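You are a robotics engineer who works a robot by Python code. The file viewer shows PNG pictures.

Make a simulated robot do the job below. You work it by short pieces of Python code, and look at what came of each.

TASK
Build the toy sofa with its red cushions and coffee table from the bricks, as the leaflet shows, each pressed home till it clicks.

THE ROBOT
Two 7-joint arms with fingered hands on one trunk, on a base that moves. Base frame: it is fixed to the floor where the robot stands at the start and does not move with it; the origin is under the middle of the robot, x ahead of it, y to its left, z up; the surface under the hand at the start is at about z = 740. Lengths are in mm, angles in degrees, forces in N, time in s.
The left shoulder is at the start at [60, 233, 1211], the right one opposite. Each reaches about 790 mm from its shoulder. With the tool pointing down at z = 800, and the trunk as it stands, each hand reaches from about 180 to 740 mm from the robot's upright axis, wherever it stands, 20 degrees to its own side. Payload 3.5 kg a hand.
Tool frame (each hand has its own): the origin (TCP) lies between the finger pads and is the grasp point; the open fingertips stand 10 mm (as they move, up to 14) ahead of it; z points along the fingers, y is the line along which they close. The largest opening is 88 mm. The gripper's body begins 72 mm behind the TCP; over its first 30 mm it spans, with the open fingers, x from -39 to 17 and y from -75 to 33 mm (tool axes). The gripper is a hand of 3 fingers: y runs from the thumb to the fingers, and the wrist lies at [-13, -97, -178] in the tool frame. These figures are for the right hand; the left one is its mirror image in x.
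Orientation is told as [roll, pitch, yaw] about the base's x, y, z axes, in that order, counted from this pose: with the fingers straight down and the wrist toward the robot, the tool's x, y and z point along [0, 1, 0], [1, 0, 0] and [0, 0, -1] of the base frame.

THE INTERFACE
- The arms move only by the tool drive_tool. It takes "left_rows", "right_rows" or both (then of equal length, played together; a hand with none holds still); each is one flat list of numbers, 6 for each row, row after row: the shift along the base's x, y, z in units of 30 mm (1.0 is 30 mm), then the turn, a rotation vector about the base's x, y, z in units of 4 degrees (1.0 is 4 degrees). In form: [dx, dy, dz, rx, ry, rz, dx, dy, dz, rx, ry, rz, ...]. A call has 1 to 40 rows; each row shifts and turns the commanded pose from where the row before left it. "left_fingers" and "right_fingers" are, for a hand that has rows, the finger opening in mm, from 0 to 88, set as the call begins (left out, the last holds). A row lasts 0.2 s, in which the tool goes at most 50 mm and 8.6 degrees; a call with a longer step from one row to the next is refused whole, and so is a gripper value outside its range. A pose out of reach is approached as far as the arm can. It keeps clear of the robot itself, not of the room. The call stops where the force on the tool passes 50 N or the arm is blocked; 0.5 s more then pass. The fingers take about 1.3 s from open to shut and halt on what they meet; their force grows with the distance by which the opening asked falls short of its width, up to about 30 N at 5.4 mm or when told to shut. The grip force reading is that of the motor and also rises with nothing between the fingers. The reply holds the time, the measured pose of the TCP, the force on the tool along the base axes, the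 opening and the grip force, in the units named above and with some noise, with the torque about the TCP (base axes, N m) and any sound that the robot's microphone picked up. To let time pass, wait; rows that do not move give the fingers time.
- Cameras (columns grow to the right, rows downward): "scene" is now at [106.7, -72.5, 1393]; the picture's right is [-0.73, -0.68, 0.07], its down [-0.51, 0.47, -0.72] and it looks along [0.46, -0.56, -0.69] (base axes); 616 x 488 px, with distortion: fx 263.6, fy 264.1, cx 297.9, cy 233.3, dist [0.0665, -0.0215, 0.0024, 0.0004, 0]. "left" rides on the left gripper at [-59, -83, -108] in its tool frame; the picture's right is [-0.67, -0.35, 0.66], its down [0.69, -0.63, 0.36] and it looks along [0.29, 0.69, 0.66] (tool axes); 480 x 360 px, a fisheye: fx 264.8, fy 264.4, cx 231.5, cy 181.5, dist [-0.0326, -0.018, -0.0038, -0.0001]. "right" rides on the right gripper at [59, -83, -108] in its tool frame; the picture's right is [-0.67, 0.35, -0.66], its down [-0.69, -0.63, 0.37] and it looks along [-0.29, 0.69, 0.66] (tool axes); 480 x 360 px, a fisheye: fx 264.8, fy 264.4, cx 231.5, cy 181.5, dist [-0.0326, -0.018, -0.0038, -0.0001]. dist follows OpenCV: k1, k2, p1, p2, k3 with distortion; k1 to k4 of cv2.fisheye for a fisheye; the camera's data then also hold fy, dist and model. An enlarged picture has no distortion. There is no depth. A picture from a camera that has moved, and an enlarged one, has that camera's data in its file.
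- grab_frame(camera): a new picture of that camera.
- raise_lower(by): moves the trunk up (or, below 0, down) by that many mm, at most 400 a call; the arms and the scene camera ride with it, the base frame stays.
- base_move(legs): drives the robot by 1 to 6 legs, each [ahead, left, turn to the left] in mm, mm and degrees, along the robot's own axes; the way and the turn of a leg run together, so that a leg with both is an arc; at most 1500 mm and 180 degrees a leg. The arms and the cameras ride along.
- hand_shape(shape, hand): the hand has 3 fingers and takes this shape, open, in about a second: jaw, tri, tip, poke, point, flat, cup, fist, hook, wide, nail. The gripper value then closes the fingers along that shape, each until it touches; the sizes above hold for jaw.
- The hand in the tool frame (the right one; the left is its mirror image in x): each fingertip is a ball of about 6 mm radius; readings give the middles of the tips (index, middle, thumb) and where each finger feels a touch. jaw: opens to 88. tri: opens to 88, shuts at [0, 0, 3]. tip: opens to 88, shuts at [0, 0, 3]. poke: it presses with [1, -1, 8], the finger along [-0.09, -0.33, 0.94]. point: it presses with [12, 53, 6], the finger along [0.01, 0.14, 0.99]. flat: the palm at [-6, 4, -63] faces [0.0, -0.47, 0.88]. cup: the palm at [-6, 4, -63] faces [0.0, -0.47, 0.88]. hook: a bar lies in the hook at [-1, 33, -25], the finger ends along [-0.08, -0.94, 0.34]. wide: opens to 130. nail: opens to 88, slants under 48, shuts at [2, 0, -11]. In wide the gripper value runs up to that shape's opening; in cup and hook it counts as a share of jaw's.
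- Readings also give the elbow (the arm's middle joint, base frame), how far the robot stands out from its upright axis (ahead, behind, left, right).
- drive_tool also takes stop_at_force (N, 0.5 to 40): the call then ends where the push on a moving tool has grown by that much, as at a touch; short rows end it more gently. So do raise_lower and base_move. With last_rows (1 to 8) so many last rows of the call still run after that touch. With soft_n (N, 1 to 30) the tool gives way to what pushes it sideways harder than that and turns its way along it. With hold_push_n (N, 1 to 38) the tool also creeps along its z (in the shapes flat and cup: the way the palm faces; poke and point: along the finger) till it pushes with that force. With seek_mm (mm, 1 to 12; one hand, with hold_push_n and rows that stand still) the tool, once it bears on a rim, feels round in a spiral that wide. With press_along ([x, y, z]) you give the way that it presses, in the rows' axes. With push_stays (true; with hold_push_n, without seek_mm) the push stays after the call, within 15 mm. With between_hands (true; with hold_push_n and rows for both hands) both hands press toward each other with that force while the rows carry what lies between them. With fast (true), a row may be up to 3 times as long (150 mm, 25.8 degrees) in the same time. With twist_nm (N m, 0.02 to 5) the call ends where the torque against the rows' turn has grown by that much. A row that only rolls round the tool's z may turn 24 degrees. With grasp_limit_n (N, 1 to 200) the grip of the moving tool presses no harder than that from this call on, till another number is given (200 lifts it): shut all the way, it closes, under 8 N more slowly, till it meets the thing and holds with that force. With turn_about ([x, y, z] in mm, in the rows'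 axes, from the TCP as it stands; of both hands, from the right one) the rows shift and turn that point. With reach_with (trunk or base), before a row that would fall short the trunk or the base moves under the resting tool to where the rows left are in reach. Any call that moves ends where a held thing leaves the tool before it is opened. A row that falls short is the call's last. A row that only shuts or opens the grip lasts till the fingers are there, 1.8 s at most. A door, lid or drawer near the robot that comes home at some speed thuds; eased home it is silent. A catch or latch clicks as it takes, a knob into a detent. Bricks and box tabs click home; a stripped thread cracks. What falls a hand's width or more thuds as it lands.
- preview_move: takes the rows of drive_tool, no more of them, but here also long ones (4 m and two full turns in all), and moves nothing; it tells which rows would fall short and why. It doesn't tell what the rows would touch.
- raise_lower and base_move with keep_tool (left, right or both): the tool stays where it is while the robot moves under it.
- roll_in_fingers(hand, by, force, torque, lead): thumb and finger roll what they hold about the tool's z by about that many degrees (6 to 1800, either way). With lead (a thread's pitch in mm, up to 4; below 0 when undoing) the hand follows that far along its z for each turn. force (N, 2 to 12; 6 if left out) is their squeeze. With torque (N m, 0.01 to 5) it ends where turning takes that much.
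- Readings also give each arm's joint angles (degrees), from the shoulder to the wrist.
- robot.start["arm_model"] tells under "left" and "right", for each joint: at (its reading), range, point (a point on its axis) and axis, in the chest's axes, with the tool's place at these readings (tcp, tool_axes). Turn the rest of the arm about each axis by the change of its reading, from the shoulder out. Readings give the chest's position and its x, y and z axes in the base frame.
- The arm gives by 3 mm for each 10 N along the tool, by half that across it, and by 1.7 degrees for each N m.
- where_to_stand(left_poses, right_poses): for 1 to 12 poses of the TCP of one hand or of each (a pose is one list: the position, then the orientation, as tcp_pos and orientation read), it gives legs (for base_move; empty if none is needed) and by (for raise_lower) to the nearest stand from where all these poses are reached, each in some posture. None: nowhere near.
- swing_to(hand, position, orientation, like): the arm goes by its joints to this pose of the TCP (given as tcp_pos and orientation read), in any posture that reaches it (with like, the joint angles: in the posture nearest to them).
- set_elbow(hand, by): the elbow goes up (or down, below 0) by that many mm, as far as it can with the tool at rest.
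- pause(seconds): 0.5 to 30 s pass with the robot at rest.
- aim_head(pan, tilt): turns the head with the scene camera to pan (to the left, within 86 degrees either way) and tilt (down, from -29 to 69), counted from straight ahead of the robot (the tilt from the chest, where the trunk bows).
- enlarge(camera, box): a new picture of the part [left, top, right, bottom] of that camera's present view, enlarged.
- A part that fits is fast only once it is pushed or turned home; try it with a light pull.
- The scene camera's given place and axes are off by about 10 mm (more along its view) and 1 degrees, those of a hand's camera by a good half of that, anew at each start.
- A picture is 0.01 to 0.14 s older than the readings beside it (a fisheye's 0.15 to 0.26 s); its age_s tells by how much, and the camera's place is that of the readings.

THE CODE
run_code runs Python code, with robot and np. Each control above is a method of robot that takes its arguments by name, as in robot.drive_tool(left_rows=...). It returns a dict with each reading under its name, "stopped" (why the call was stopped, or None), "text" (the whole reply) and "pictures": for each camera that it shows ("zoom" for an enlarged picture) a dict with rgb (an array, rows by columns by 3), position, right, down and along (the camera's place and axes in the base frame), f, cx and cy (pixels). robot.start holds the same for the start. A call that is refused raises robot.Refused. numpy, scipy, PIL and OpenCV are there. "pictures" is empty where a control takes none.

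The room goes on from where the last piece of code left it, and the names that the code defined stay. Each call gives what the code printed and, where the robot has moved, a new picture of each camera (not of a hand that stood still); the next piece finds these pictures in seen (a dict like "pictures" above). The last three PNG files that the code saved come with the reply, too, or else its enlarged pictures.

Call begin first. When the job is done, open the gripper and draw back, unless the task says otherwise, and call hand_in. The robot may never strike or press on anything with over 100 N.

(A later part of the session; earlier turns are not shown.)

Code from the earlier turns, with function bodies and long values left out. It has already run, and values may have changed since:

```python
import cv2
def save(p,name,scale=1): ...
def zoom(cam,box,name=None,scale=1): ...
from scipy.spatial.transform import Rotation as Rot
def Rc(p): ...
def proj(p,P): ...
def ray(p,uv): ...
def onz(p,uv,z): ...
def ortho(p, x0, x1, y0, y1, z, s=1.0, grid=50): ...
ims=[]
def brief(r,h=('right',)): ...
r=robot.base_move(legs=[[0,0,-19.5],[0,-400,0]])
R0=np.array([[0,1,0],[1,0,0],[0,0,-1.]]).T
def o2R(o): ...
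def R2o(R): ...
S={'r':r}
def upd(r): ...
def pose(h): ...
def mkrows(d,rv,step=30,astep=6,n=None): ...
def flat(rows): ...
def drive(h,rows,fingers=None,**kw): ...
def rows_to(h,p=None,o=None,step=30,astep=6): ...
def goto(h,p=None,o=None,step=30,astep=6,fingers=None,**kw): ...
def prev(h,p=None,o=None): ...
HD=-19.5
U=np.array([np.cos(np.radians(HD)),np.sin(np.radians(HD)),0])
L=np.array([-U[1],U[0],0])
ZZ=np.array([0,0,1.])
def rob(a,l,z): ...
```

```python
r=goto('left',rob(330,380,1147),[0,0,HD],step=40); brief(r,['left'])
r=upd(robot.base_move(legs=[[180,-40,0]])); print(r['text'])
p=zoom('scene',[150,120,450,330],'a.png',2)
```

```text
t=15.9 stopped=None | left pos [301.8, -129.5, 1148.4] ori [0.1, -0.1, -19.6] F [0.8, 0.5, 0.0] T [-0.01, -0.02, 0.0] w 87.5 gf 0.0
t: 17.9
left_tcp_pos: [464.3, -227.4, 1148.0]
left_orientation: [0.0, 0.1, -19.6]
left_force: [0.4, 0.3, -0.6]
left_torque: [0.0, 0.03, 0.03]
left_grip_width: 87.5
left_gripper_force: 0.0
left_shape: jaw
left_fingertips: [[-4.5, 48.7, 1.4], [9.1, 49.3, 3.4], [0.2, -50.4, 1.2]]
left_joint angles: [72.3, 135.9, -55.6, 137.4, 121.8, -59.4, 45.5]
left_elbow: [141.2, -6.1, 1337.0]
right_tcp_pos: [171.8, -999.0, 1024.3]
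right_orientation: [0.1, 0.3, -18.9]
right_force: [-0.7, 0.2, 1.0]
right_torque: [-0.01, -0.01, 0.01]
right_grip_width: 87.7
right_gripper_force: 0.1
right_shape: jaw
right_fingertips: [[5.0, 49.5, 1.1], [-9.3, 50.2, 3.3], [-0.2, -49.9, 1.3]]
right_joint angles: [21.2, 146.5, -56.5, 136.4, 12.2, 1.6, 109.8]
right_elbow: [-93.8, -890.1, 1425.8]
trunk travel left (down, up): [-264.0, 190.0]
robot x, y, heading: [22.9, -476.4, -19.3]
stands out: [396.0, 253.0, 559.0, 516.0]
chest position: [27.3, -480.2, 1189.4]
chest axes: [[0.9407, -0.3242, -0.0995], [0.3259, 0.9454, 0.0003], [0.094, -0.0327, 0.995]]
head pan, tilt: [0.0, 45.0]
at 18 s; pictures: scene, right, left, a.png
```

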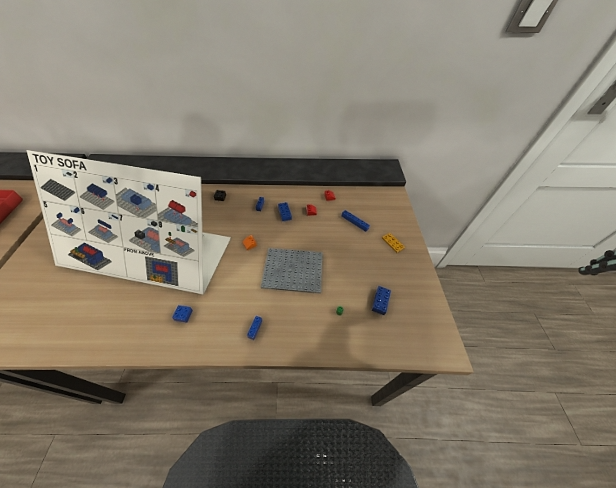

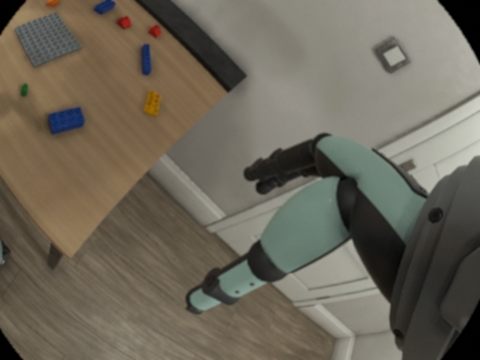

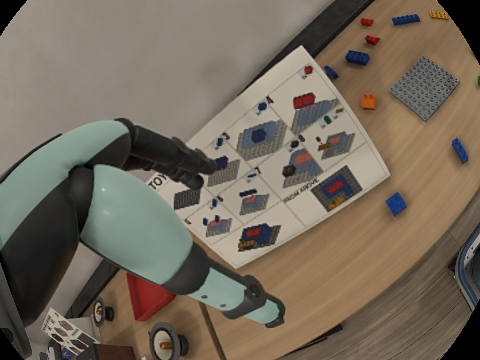

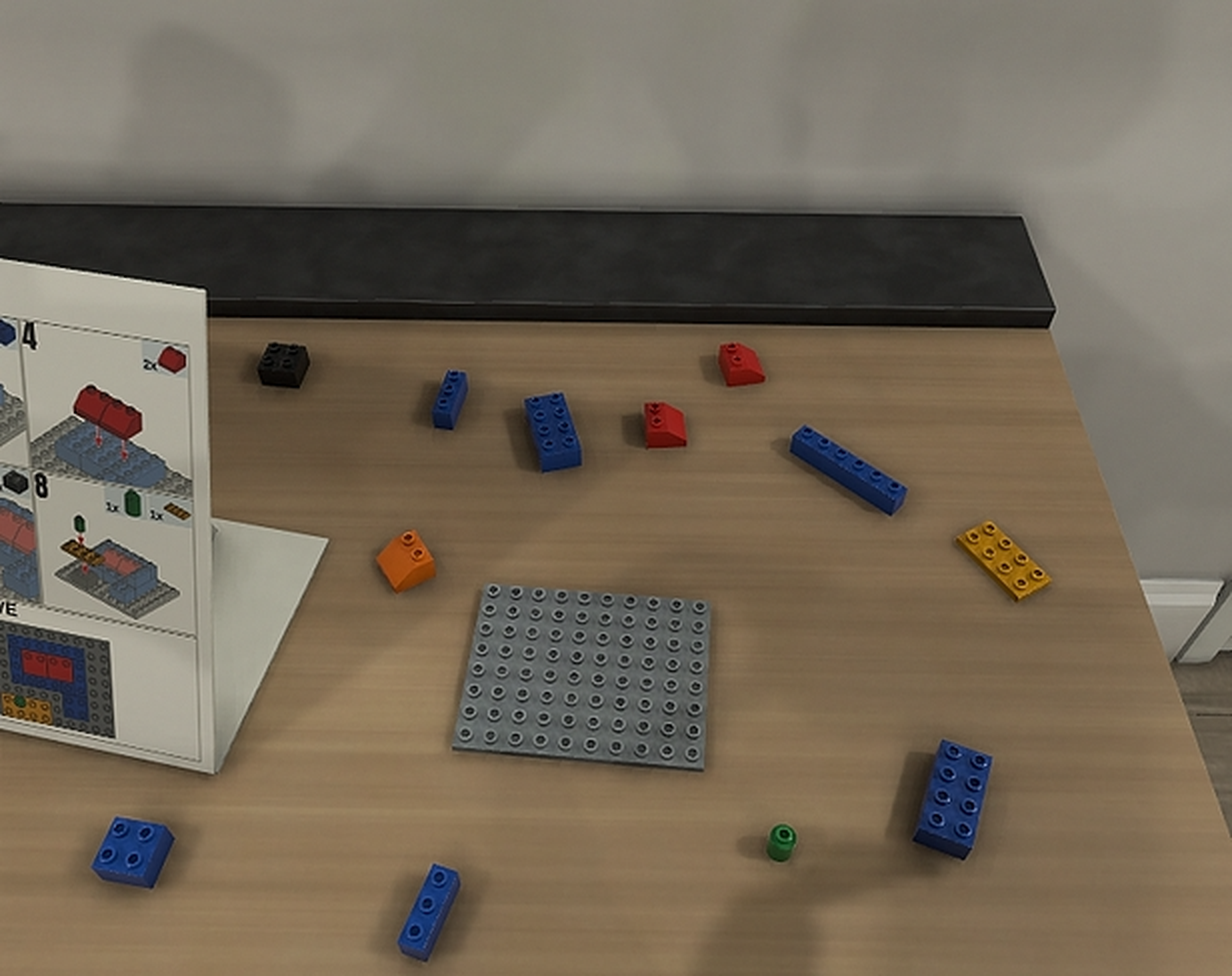

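```python
TM=np.array([U,L,ZZ])   # base -> table frame
def T(a,l,z): return a*U+l*L+z*ZZ
def toT(p): return np.asarray(p,float)@TM.T
def tp(p):
    q=dict(p)
    for k in ('position','right','down','along'): q[k]=toT(p[k])
    return q
p=robot.grab_frame(camera='scene')['pictures']['scene']
save(ortho(tp(p),420,1150,-900,300,745,1.05,50),'a.png')
print(prev('right',T(620,-520,950),[0,0,HD]))
print(toT(pose('right')[0]),toT(pose('left')[0]))
```

```text
right hand would fall short: row 8, 9, 10 (row 8: joint 1, 2 at its end (1 is at the shoulder); short by 29.0 mm and 0.0 degrees; another posture of the arm reaches the last pose; with reach_with the robot looks for a place from which the rows are in reach)
right fingertips at the last pose, as now bent (base frame): [[455.0, -708.0, 951.0], [451.0, -722.0, 950.0], [360.0, -680.0, 952.0]]
[ 495.41886054 -884.35083118 1024.3       ] [ 513.5761241   -59.37015033 1148.        ]
at 18 s; pictures: scene, a.png
```

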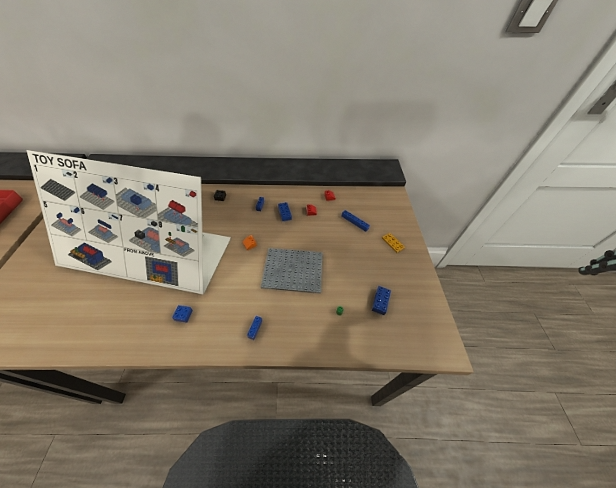

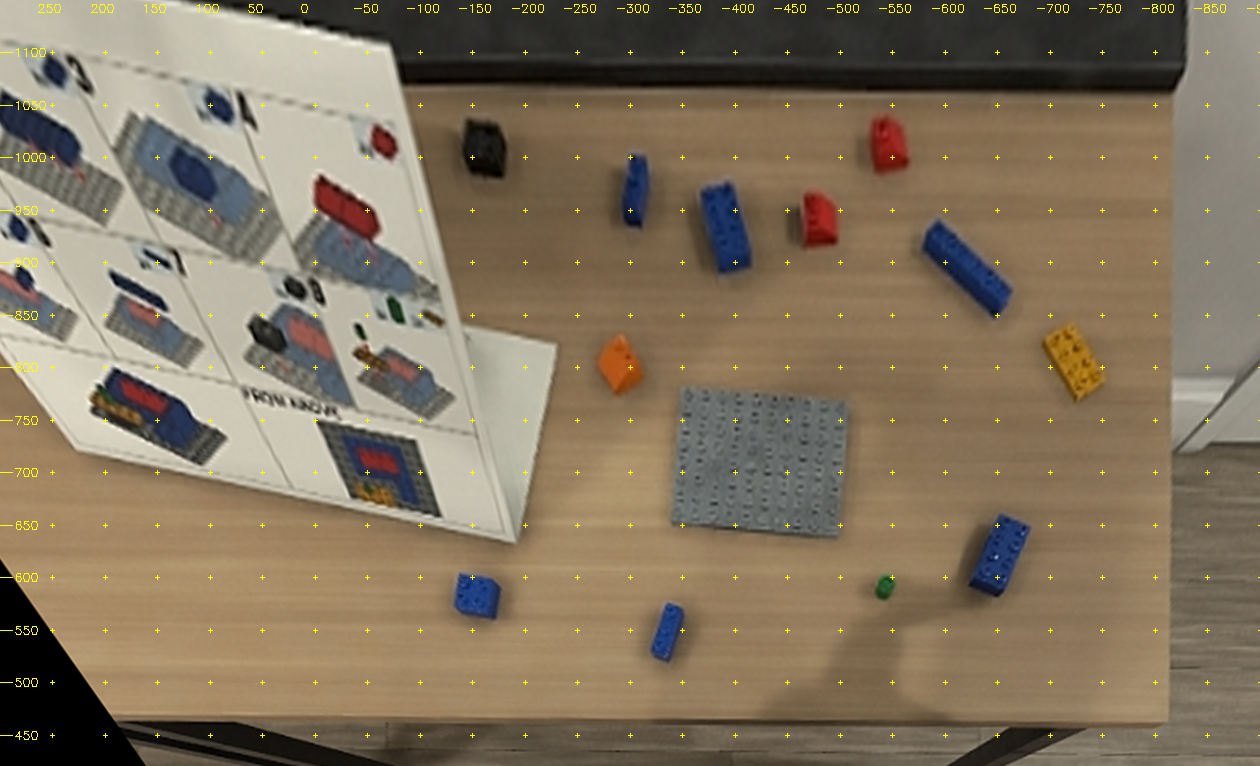

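```python
from scipy.optimize import least_squares
AM=robot.start['arm_model']
def fk_chest(h,q):
    m=AM[h]; R=np.eye(3); t=np.zeros(3); pts=[]
    for i in range(7):
        a=np.array(m['axis'][i]); a=a/np.linalg.norm(a); c=np.array(m['point'][i])
        pts.append(R@c+t)
        Ri=Rot.from_rotvec(a*np.radians(q[i]-m['at'][i])).as_matrix()
        t=R@(c-Ri@c)+t; R=R@Ri
    return R@np.array(m['tcp'])+t, R@np.array(m['tool_axes']).T, np.array(pts)
def chest(r=None):
    r=r or S['r']; return np.array(r['chest position']),np.array(r['chest axes']).T
def fk(h,q,ch=None):
    c,C=ch or chest(); p,R,pts=fk_chest(h,q); return C@p+c,C@R,pts@C.T+c
for h in ('left','right'):
    p,R,pts=fk(h,S['r'][h+'_joint angles']); print(p,R2o(R),pose(h)[0],pts[3],S['r'][h+'_elbow'])
def ik(h,p,R,q0,ch=None,w=0.02):
    rg=np.array(AM[h]['range']); mid=rg.mean(1); hw=(rg[:,1]-rg[:,0])/2
    def res(q):
        pp,RR,_=fk(h,q,ch)
        return np.r_[pp-p,Rot.from_matrix(RR@R.T).as_rotvec(degrees=True)*3,((q-mid)/hw)**3*w*30]
    s=least_squares(res,np.clip(q0,rg[:,0]+1,rg[:,1]-1),bounds=(rg[:,0],rg[:,1]),max_nfev=60)
    return s.x,np.linalg.norm(s.fun[:6]),np.min(np.minimum(s.x-rg[:,0],rg[:,1]-s.x))
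def iks(h,p,R,n=10,ch=None):
    rg=np.array(AM[h]['range']); rs=np.random.RandomState(0); out=[]
    for i in range(n):
        q,e,m=ik(h,p,R,rg[:,0]+(rg[:,1]-rg[:,0])*rs.uniform(.15,.85,7),ch)
        if e<1 and not any(np.abs(q-o[0]).max()<12 for o in out): out.append((q,m))
    return sorted(out,key=lambda o:-o[1])
np.set_printoptions(precision=2,suppress=True,linewidth=160)
for yaw in (0,45,90,135,-45,-90):
    print('yaw',yaw)
    for q,m in iks('right',T(715,-425,770),o2R([0,0,HD+yaw]),8): print('  ',q.round(),round(m),toT(fk('right',q)[2][3]).round())
```

```text
[ 460.90078319 -226.50818002 1150.23635925] [ -0.0935332   -0.05294741 -19.62253821] [ 464.3 -227.4 1148. ] [ 145.81614204   -7.25336804 1340.13322146] [141.2, -6.1, 1337.0]
[ 168.56330138 -998.29842426 1028.31177913] [  0.04163715   0.09075769 -19.01284185] [ 171.8 -999.  1024.3] [ -92.51494429 -889.49931509 1423.512894  ] [-93.8, -890.1, 1425.8]
yaw 0
   [ 61.  16. -74.  72.  44. -79. 103.] 39 [ 496. -685. 1028.]
   [ 53.  13. -62.  72.  36. -82.  95.] 36 [ 471. -680.  996.]
   [ 40.   1. -38.  71.  18. -84.  75.] 24 [ 416. -642.  948.]
   [  90.   12. -119.   72. -147.   56.  -81.] 17 [ 541. -628. 1149.]
yaw 45
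   [ 57.  22. -66.  71.  59. -49.  32.] 45 [ 487. -724. 1021.]
   [ 50.  18. -53.  71.  55. -57.  24.] 41 [ 464. -713.  991.]
   [  83.   23. -110.   71. -134.   22. -129.] 30 [ 540. -692. 1130.]
   [  77.   25. -100.   71. -134.   29. -142.] 30 [ 532. -708. 1106.]
   [  89.   20. -120.   71.   50.  -16.   76.] 27 [ 545. -672. 1152.]
   [ 38.   2. -24.  70.  43. -71.   6.] 25 [ 411. -654.  943.]
   [  45.   13.  -43.   70. -162.   62.  165.] 2 [ 446. -698.  971.]
   [ 34. -17.   3.  70. 164.  77. 124.] 0 [ 378. -577.  943.]
yaw 90
   [ 71.  17. -84.  45. -74.  52.  96.] 40 [ 521. -677. 1073.]
   [ 67.  16. -71.  44. -90.  58.  97.] 39 [ 512. -679. 1054.]
   [ 58.  11. -45.  44.  99. -71. -47.] 34 [ 490. -667. 1020.]
   [ 52.  -0. -14.  44.  75. -86. -48.] 23 [ 466. -631.  996.]
   [  90.    9. -139.   44. -147.  -43.  -92.] 8 [ 537. -623. 1138.]
   [ 59. -21.  48.  44. 146.  98.  56.] 2 [ 450. -549. 1016.]
yaw 135
yaw -45
   [  66.   -1.  -70.   48.   56. -107.  146.] 22 [ 486. -593. 1035.]
   [  73.    1.  -86.   48.   71. -101.  150.] 22 [ 502. -591. 1063.]
   [  85.   -1. -111.   48. -139.   87.  -78.] 22 [ 513. -569. 1108.]
   [  54.   -8.  -43.   47.   27. -109.  133.] 15 [ 449. -577.  998.]
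   [  51.  -12.  -33.   47.   15. -107.  127.] 11 [ 435. -565.  990.]
yaw -90
at 18 s; pictures: none, as the robot has not moved
```

```python
tgt=rob(260,-450,1030); o=[0,0,HD+85]
sol=iks('right',tgt,o2R(o),10)
for q,m in sol: print('  ',q.round(),round(m),toT(fk('right',q)[2][3]).round())
print(prev('right',tgt,o))
```

```text
[-31.  77.  44. 110. -95. 114.  66.] 34 [ 164. -977. 1157.]
   [ 112.   30.  119.  113.  -65. -133. -149.] 23 [ 530. -729. 1299.]
   [ 54. 129. -77. 113. -49.  79.  49.] 18 [ 194. -941. 1337.]
   [   3.  140.  -46.  112. -157.  -73. -114.] 7 [ 262. -889. 1404.]
   [ -31.   77.   44.  110.  160. -114.  -39.] 4 [ 164. -977. 1157.]
every row is in reach
right fingertips at the last pose, as now bent (base frame): [[132.0, -940.0, 1031.0], [145.0, -945.0, 1030.0], [95.0, -1032.0, 1031.0]]
at 18 s; pictures: scene
```

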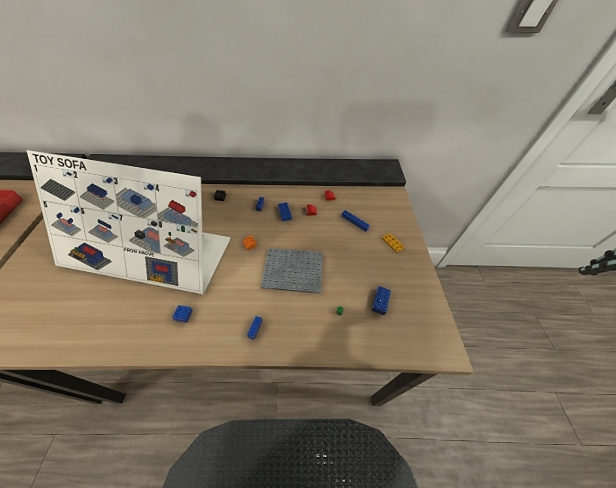

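```python
r=goto('right',tgt,o); brief(r); print(r['right_joint angles'])
```

```text
t=22.1 stopped=None | right pos [115.6, -987.4, 1033.6] ori [-0.1, -0.2, 65.5] F [0.3, 0.7, 0.3] T [-0.01, 0.0, 0.01] w 87.7 gf 0.1
[34.2, 132.6, -63.1, 113.4, -38.0, 76.8, 41.7]
at 22 s; pictures: scene, right
```

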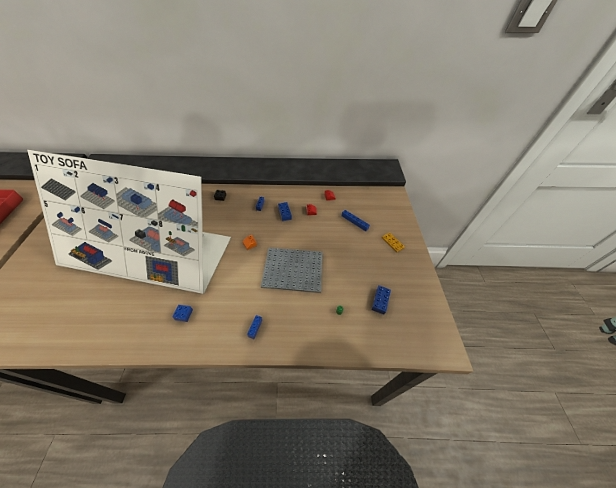

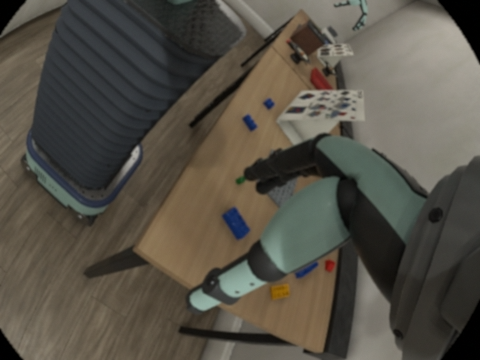

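```python
def planeview(p,o,ex,ey,W,H,s):
    u,v=np.meshgrid((np.arange(W)+.5)/s,(np.arange(H)+.5)/s)
    uv=proj(p,o+u[...,None]*ex+v[...,None]*ey).astype(np.float32)
    return cv2.remap(np.asarray(p['rgb']).astype(np.uint8),uv[...,0],uv[...,1],cv2.INTER_CUBIC)
p=tp(seen['right']); print(p['position'])
im=planeview(p,np.array([-100,-441,1200.]),np.array([1.,0,0]),np.array([0,0,-1.]),1000,1200,1)
for a in range(0,900,100): cv2.line(im,(a+100,0),(a+100,1200),(255,255,0),1); cv2.putText(im,str(a),(a+102,460),0,.5,(255,255,0))
cv2.line(im,(0,460),(1000,460),(255,255,0),1)
save(im,'a.png')
```

```text
[ 372.82 -968.93 1140.6 ]
at 22 s; pictures: a.png
```

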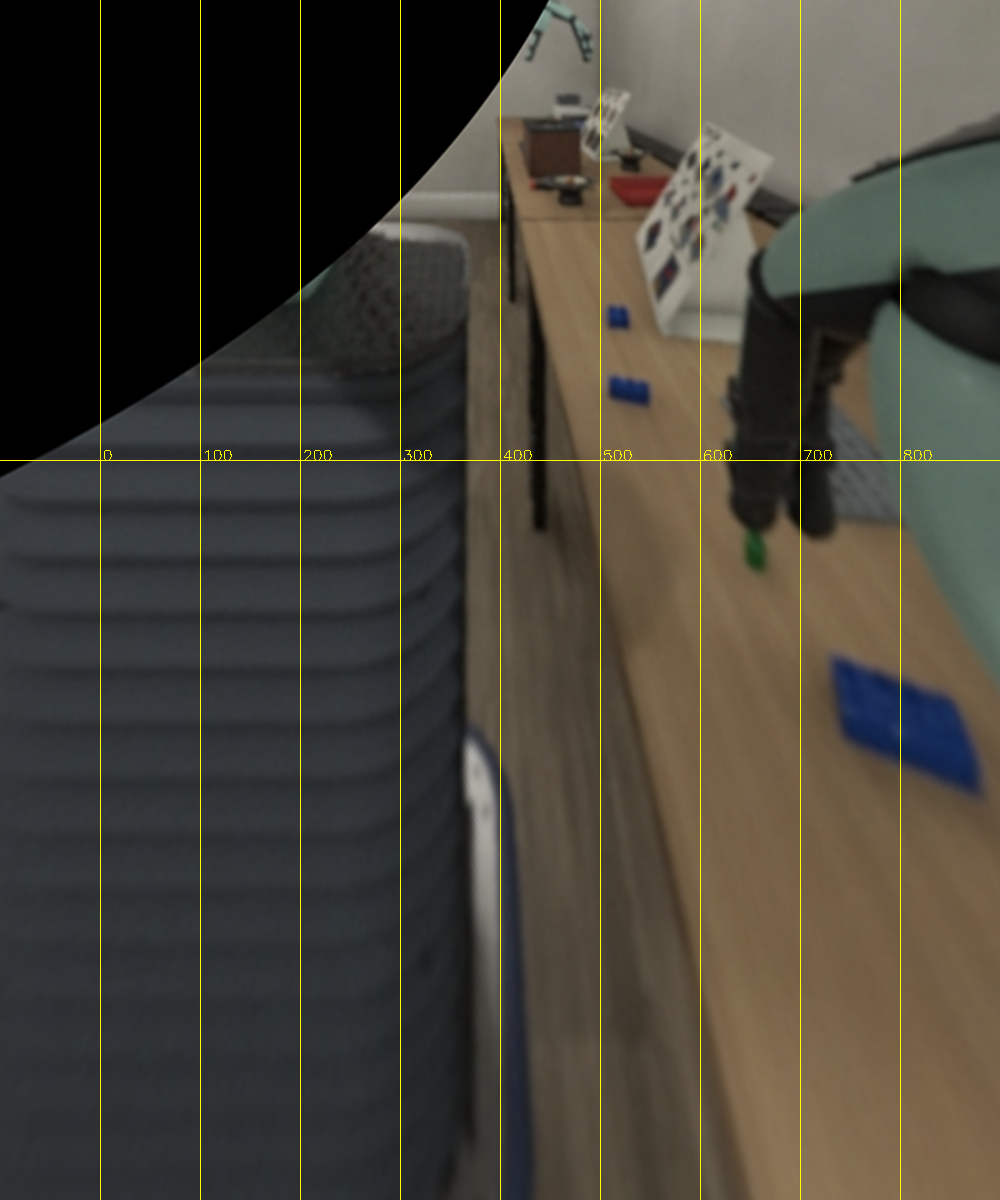

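```python
r=upd(robot.base_move(legs=[[48,0,0]],stop_at_force=10)); print(r['stopped'],r['robot x, y, heading'],toT(rob(0,0,0)))
tgt=T(760,-520,1000); o=[0,0,HD+45]
sol=iks('right',tgt,o2R(o),10)
for q,m in sol: print('  ',q.round(),round(m),toT(fk('right',q)[2][3]).round())
print(prev('right',tgt,o))
```

```text
None [69.9, -493.6, -18.7] [ 230.66 -441.95    0.  ]
   [  50.   23.  -18.  100.   82. -113.   37.] 44 [ 520. -749. 1012.]
   [ 58.  38. -35. 100.  87. -93.  39.] 44 [ 534. -805. 1070.]
   [ 66.  47. -49. 101.  89. -80.  40.] 43 [ 540. -829. 1120.]
   [  48.   10.   -5.  100.   77. -127.   34.] 33 [ 508. -689.  985.]
   [ 48.  -6.   9. 100. 142. 138. 100.] 17 [ 493. -616.  980.]
   [ 107.   56. -106.  101. -102.   34. -160.] 12 [ 547. -811. 1295.]
   [  58.   39.  -36.  100. -148.   93.  164.] 8 [ 534. -807. 1073.]
   [ 132.   38. -145.  100.   25.    5.  110.] 2 [ 536. -707. 1386.]
every row is in reach
right fingertips at the last pose, as now bent (base frame): [[585.0, -719.0, 997.0], [592.0, -731.0, 996.0], [498.0, -766.0, 998.0]]
at 24 s; pictures: scene, right, left
```

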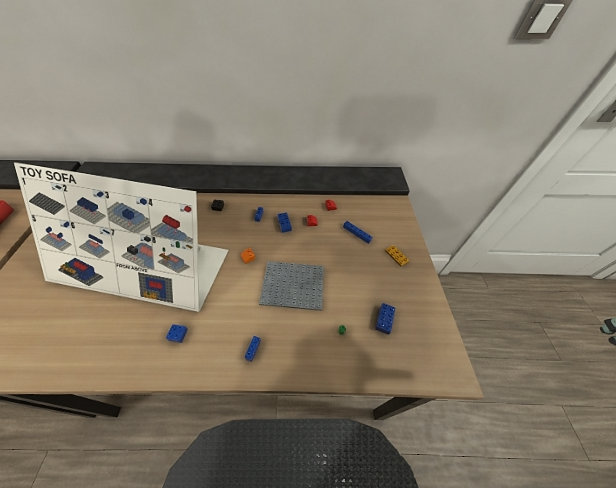

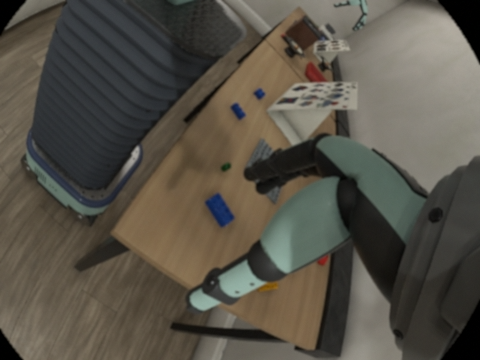

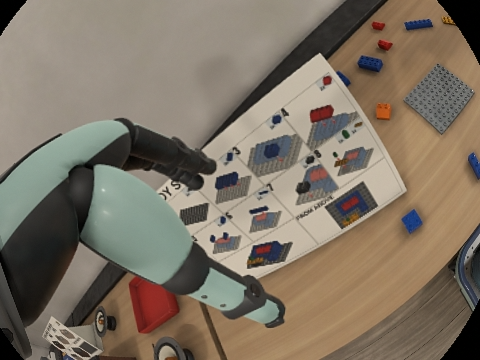

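```python
r=upd(robot.swing_to(hand='right',position=list(map(float,tgt)),orientation=o,like=[62,42,-42,100,88,-87,39])); brief(r); print(r['right_joint angles'])
p=zoom('right',[60,20,420,290],'a.png',2)
```

```text
t=27.7 stopped=None | right pos [542.5, -744.4, 999.1] ori [0.0, 0.0, 25.3] F [0.3, -0.6, -0.1] T [-0.03, -0.01, -0.03] w 87.6 gf 0.2
[62.4, 44.6, -42.7, 102.1, 88.1, -85.6, 40.7]
at 28 s; pictures: scene, right, a.png
```

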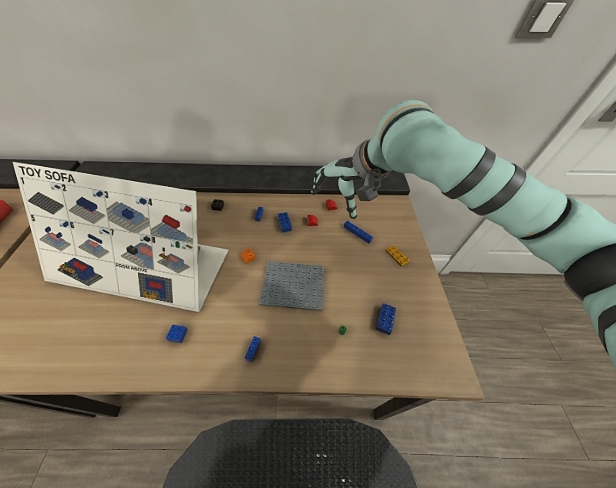

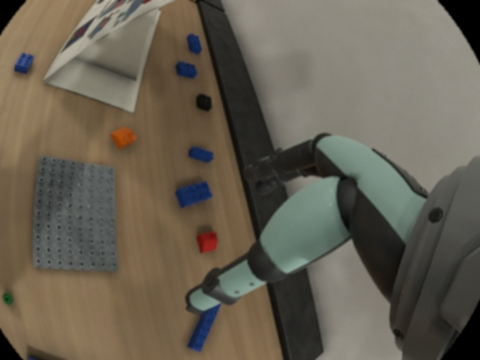

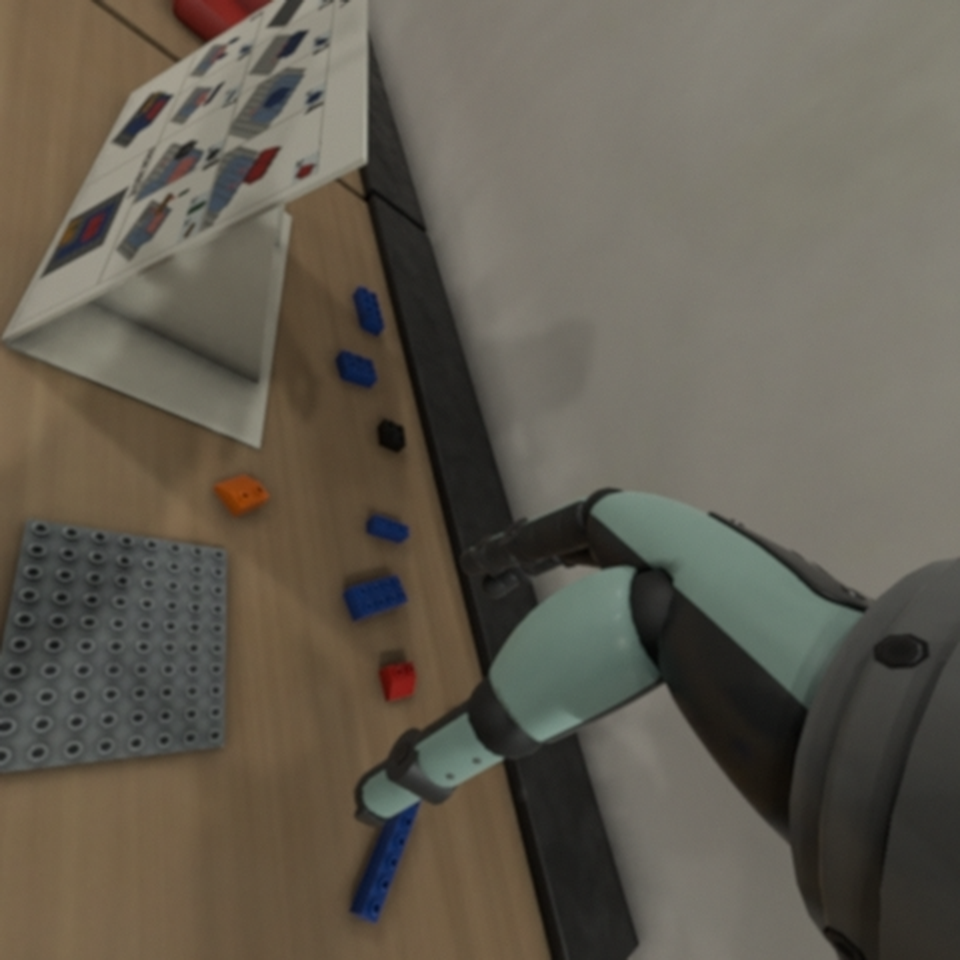

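```python
p=zoom('right',[158,25,228,118],'a.png',2)
p2=zoom('right',[157,28,217,88],'b.png',2)
pr=tp(seen['right'])
print(onz(pr,[[194,43],[186,70],[203,102]],752))
print(onz(pr,[[44,80],[133,111],[160,10]],742))
save(ortho(pr,600,1150,-700,300,750,1.2,50),'c.png')
```

```text
[[1018.91   27.98  752.  ]
 [ 972.   -100.63  752.  ]
 [1003.8  -190.67  752.  ]]
[[ 652.05 -207.1   742.  ]
 [ 833.81 -247.55  742.  ]
 [ 921.78  158.73  742.  ]]
at 28 s; pictures: a.png, b.png, c.png
```

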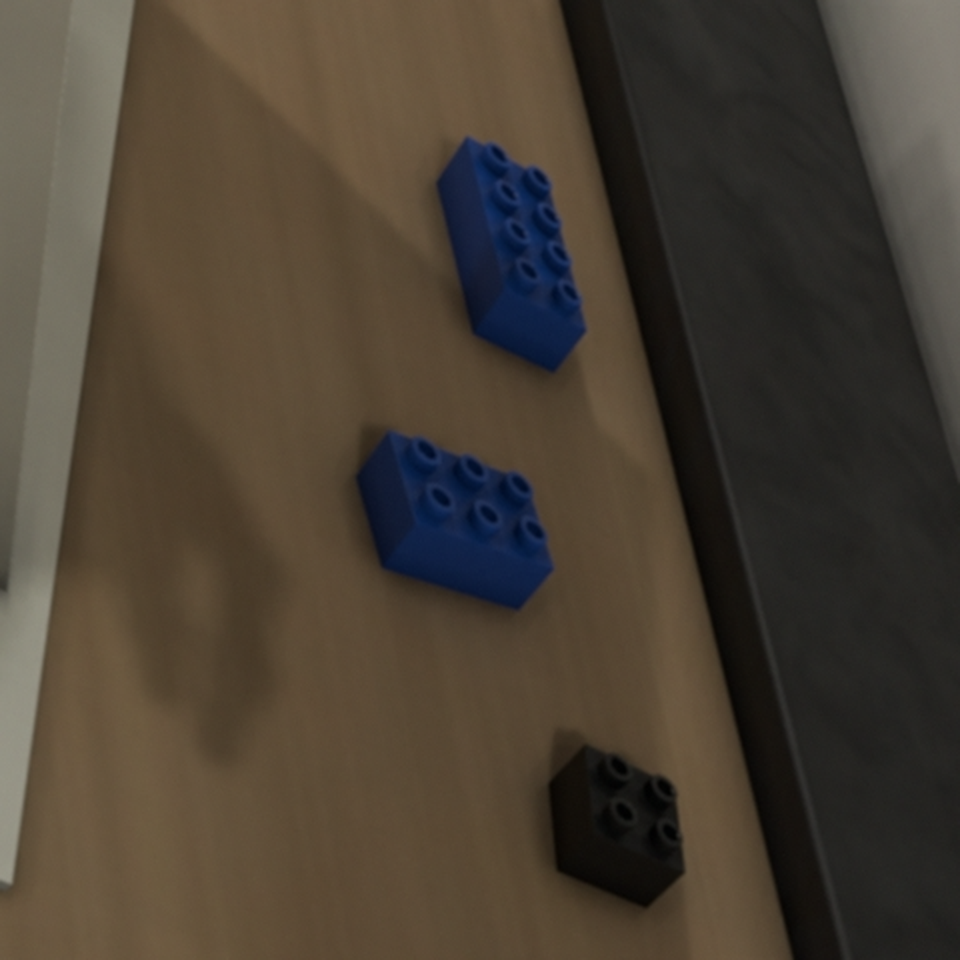

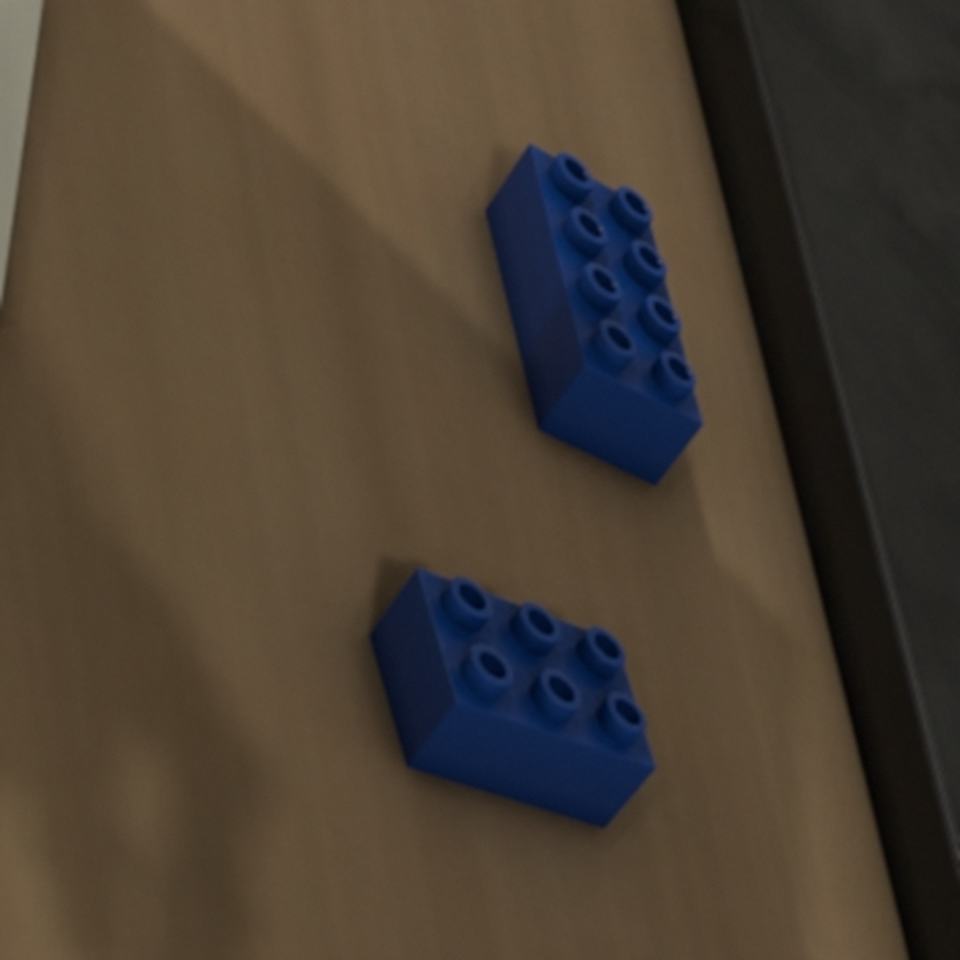

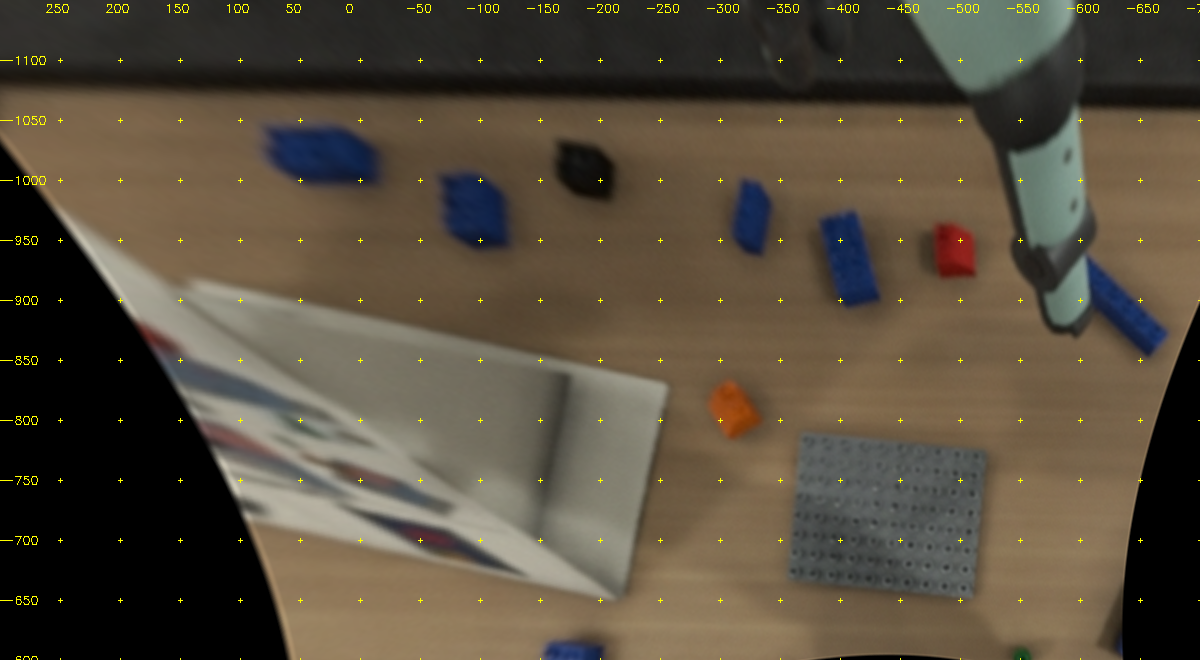

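```python
tgt=rob(120,400,1000); o=[0,0,HD]
sol=iks('left',tgt,o2R(o),10)
for q,m in sol: print('  ',q.round(),round(m),toT(fk('left',q)[2][3]).round())
for P in ([1020,35,755],[1010,-550,755]):
  for yaw in (0,45,90):
    w=robot.where_to_stand(right_poses=[list(map(float,T(*P)))+[0,0,HD+yaw]]); print(P,yaw,w['text'])
```

```text
[1020, 35, 755] 0 legs: [[150.0, 450.0, 0.0]]
by: -200.0
[1020, 35, 755] 45 legs: [[150.0, 300.0, 0.0], [0.0, 0.0, 15.0]]
by: -200.0
[1020, 35, 755] 90 legs: [[150.0, 450.0, 0.0], [0.0, 0.0, 15.0]]
by: -200.0
[1010, -550, 755] 0 legs: [[75.0, 0.0, 0.0]]
by: -200.0
[1010, -550, 755] 45 legs: [[150.0, 0.0, 0.0]]
by: -200.0
[1010, -550, 755] 90 legs: [[75.0, -75.0, 0.0], [0.0, 0.0, 30.0]]
by: -200.0
at 28 s; pictures: scene
```

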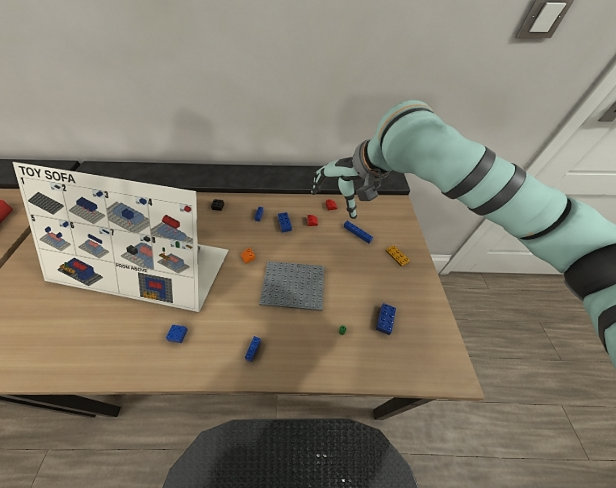

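```python
for P,yaw in [((250,420,1000),0),((200,480,950),30),((150,520,1000),45),((300,400,1050),0)]:
    print(P,yaw)
    for q,m in iks('left',rob(*P),o2R([0,0,HD+yaw]),8): print('  ',q.round(),round(m),toT(fk('left',q)[2][3]).round())
print(S['r']['left_joint angles'])
```

```text
(250, 420, 1000) 0
(200, 480, 950) 30
   [ 151.   71.  124.  144.  -29.  -60. -160.] 0 [ 393.   -1. 1409.]
(150, 520, 1000) 45
   [ 170.   65.  101.  144.  -38.  -47. -152.] 0 [ 336.  -31. 1458.]
(300, 400, 1050) 0
   [-28.  69.  51. 142. 105. -96.  58.] 2 [ 187.   86. 1117.]
   [161.  40. 133. 144.  91.  50.  20.] 0 [ 414. -152. 1485.]
   [ 160.   39.  133.  144.  -62.  -51. -133.] 0 [ 416. -154. 1485.]
[72.6, 136.4, -55.5, 137.5, 122.3, -59.6, 45.2]
at 28 s; pictures: none, as the robot has not moved
```

```python
for P,yaw in [((100,400,780),0),((130,380,820),0)]:
    print(P,yaw)
    for q,m in iks('left',rob(*P),o2R([0,0,HD+yaw]),8): print('  ',q.round(),round(m),toT(fk('left',q)[2][3]).round())
print(prev('left',rob(130,400,820),[0,0,HD]))
SC=[robot.grab_frame(camera='scene')['pictures']['scene']]
r=upd(robot.aim_head(pan=80,tilt=35))
```

```text
(100, 400, 780) 0
   [ -53.    0.   32.  132. -138.   67.  115.] 12 [  16. -214. 1009.]
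   [-52.  -2.  34. 132.  79. -70. -30.] 12 [  22. -224. 1001.]
   [-23. 100. -69. 133. -46. -59. 151.] 11 [ 248.  102. 1213.]
   [  18.  -23.  115.  133.  102. -153.  -29.] 0 [ 316. -295.  900.]
(130, 380, 820) 0
   [-52.   2.  31. 142.  74. -73. -14.] 2 [  19. -206. 1004.]
   [ -52.    1.   32.  142. -147.   74.  124.] 2 [  21. -209. 1002.]
   [-19. 107. -67. 143. -38. -60. 147.] 1 [ 269.   98. 1246.]
left hand would fall short: row 2, 3, 4, 5, 6, 7, 8, 9, 10 (row 2: joint 2, 4 at its end (1 is at the shoulder); short by 27.0 mm and 0.0 degrees; another posture of the arm reaches the last pose; with reach_with the robot looks for a place from which the rows are in reach)
left fingertips at the last pose, as now bent (base frame): [[366.0, -177.0, 819.0], [372.0, -164.0, 818.0], [274.0, -139.0, 820.0]]
at 30 s; pictures: scene
```

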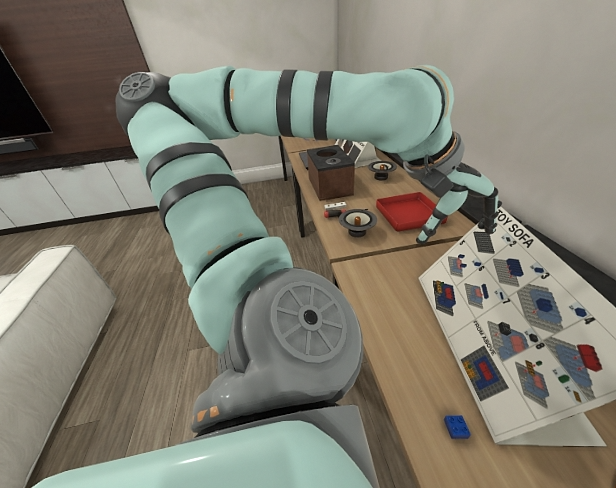

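```python
SC.append(seen['scene'])
r=upd(robot.aim_head(pan=0,tilt=45))
CH=[]
def show_ch():
    r=S['r']; c,C=chest(); CH.append((r['trunk travel left (down, up)'],c-rob(0,0,0),C,r['robot x, y, heading']))
    print(r['trunk travel left (down, up)'],toT(c-rob(0,0,0)),np.degrees(np.arcsin(-C[2,0])),r['stands out'],toT(pose('left')[0]),toT(pose('right')[0]))
show_ch()
for by in (-80,-80):
    r=upd(robot.raise_lower(by=by,stop_at_force=10)); print(r['stopped']); show_ch()
```

```text
[-264.0, 191.0] [   4.06    1.12 1187.2 ] 5.739170477266787 [585.0, 263.0, 560.0, 458.0] [ 558.11  -59.3  1148.3 ] [ 759.93 -520.48  999.1 ]
None
[-184.0, 271.0] [  32.28    2.31 1106.1 ] 11.16879121323271 [584.0, 263.0, 528.0, 478.0] [ 558.52  -59.58 1069.5 ] [ 759.44 -519.7   919.9 ]
None
[-104.0, 351.0] [  70.01    0.61 1014.2 ] 18.675020464798056 [585.0, 263.0, 572.0, 492.0] [558.86 -58.72 988.8 ] [ 761.11 -519.32  841.1 ]
at 43 s; pictures: scene, right, left
```

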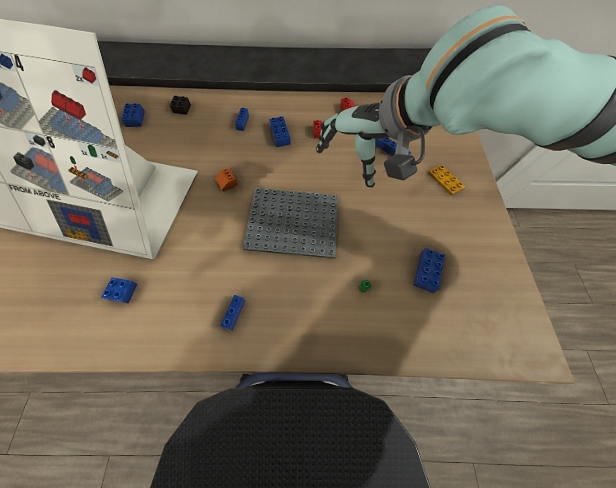

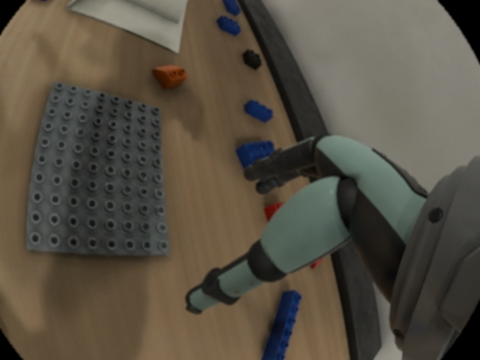

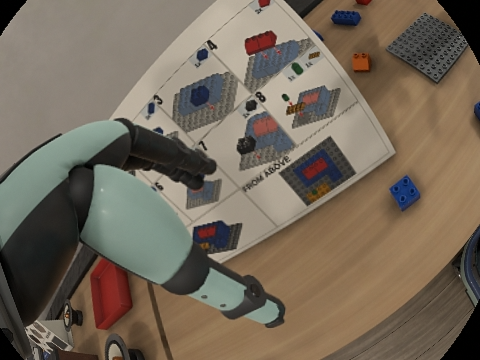

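```python
for i in range(4):
    g=robot.grab_frame(camera='right'); p=g['pictures']['right']
    print(list(g.keys()) if i==0 else '',p['position'],p['right'],p['along'],p['age_s'])
for i in range(4):
    r=upd(robot.pause(seconds=0.5)); brief(r)
    g=robot.grab_frame(camera='right'); p=g['pictures']['right']; pp,RR=pose('right')
    print(p['position'],RR.T@(p['position']-pp),(Rc(p)@RR).ravel())
z=zoom('right',[15,70,185,265],'a.png',2); print({k:v for k,v in z.items() if k!='rgb'},z['rgb'].shape)
```

```text
['stopped', 'text', 'taken', 'pictures'] [ 443.  -728.1  946.9] [ 0.6  -0.45  0.66] [ 0.75  0.04 -0.66] 0.202
 [ 443.  -728.1  946.9] [ 0.6  -0.45  0.66] [ 0.75  0.04 -0.66] 0.202
 [ 443.  -728.1  946.9] [ 0.6  -0.45  0.66] [ 0.75  0.04 -0.66] 0.202
 [ 443.  -728.1  946.9] [ 0.6  -0.45  0.66] [ 0.75  0.04 -0.66] 0.202
t=43.2 stopped=None | right pos [543.9, -743.6, 840.9] ori [0.0, 0.0, 25.3] F [0.6, -0.1, -0.2] T [0.02, -0.02, -0.01] w 87.6 gf 0.0
[ 442.8 -728.1  946.7] [  57.22  -84.78 -105.8 ] [-0.67  0.35 -0.66 -0.69 -0.63  0.37 -0.28  0.7   0.66]
t=43.8 stopped=None | right pos [543.8, -743.6, 840.9] ori [0.0, 0.0, 25.3] F [0.5, 1.1, 0.3] T [-0.03, 0.01, 0.02] w 87.6 gf 0.0
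[ 442.8 -728.   946.7] [  57.27  -84.65 -105.8 ] [-0.67  0.35 -0.66 -0.69 -0.63  0.37 -0.28  0.7   0.66]
t=44.3 stopped=None | right pos [543.8, -743.6, 840.9] ori [0.0, 0.0, 25.3] F [-0.1, 0.5, -0.4] T [-0.03, 0.01, 0.01] w 87.6 gf 0.1
[ 442.8 -728.   946.7] [  57.27  -84.65 -105.8 ] [-0.67  0.35 -0.66 -0.69 -0.63  0.37 -0.28  0.7   0.66]
t=44.8 stopped=None | right pos [543.8, -743.6, 840.8] ori [0.0, 0.0, 25.3] F [0.5, -0.2, -0.6] T [-0.01, -0.02, -0.02] w 87.6 gf 0.0
[ 442.8 -728.   946.7] [  57.27  -84.65 -105.9 ] [-0.67  0.35 -0.66 -0.69 -0.63  0.37 -0.28  0.7   0.66]
{'position': array([ 442.8, -728. ,  946.7]), 'right': array([ 0.6 , -0.45,  0.66]), 'down': array([-0.27, -0.89, -0.37]), 'along': array([ 0.75,  0.04, -0.66]), 'f': 423.1, 'cx': 550.6, 'cy': 281.6, 'age_s': 0.216} (480, 480, 3)
at 45 s; pictures: scene, a.png
```

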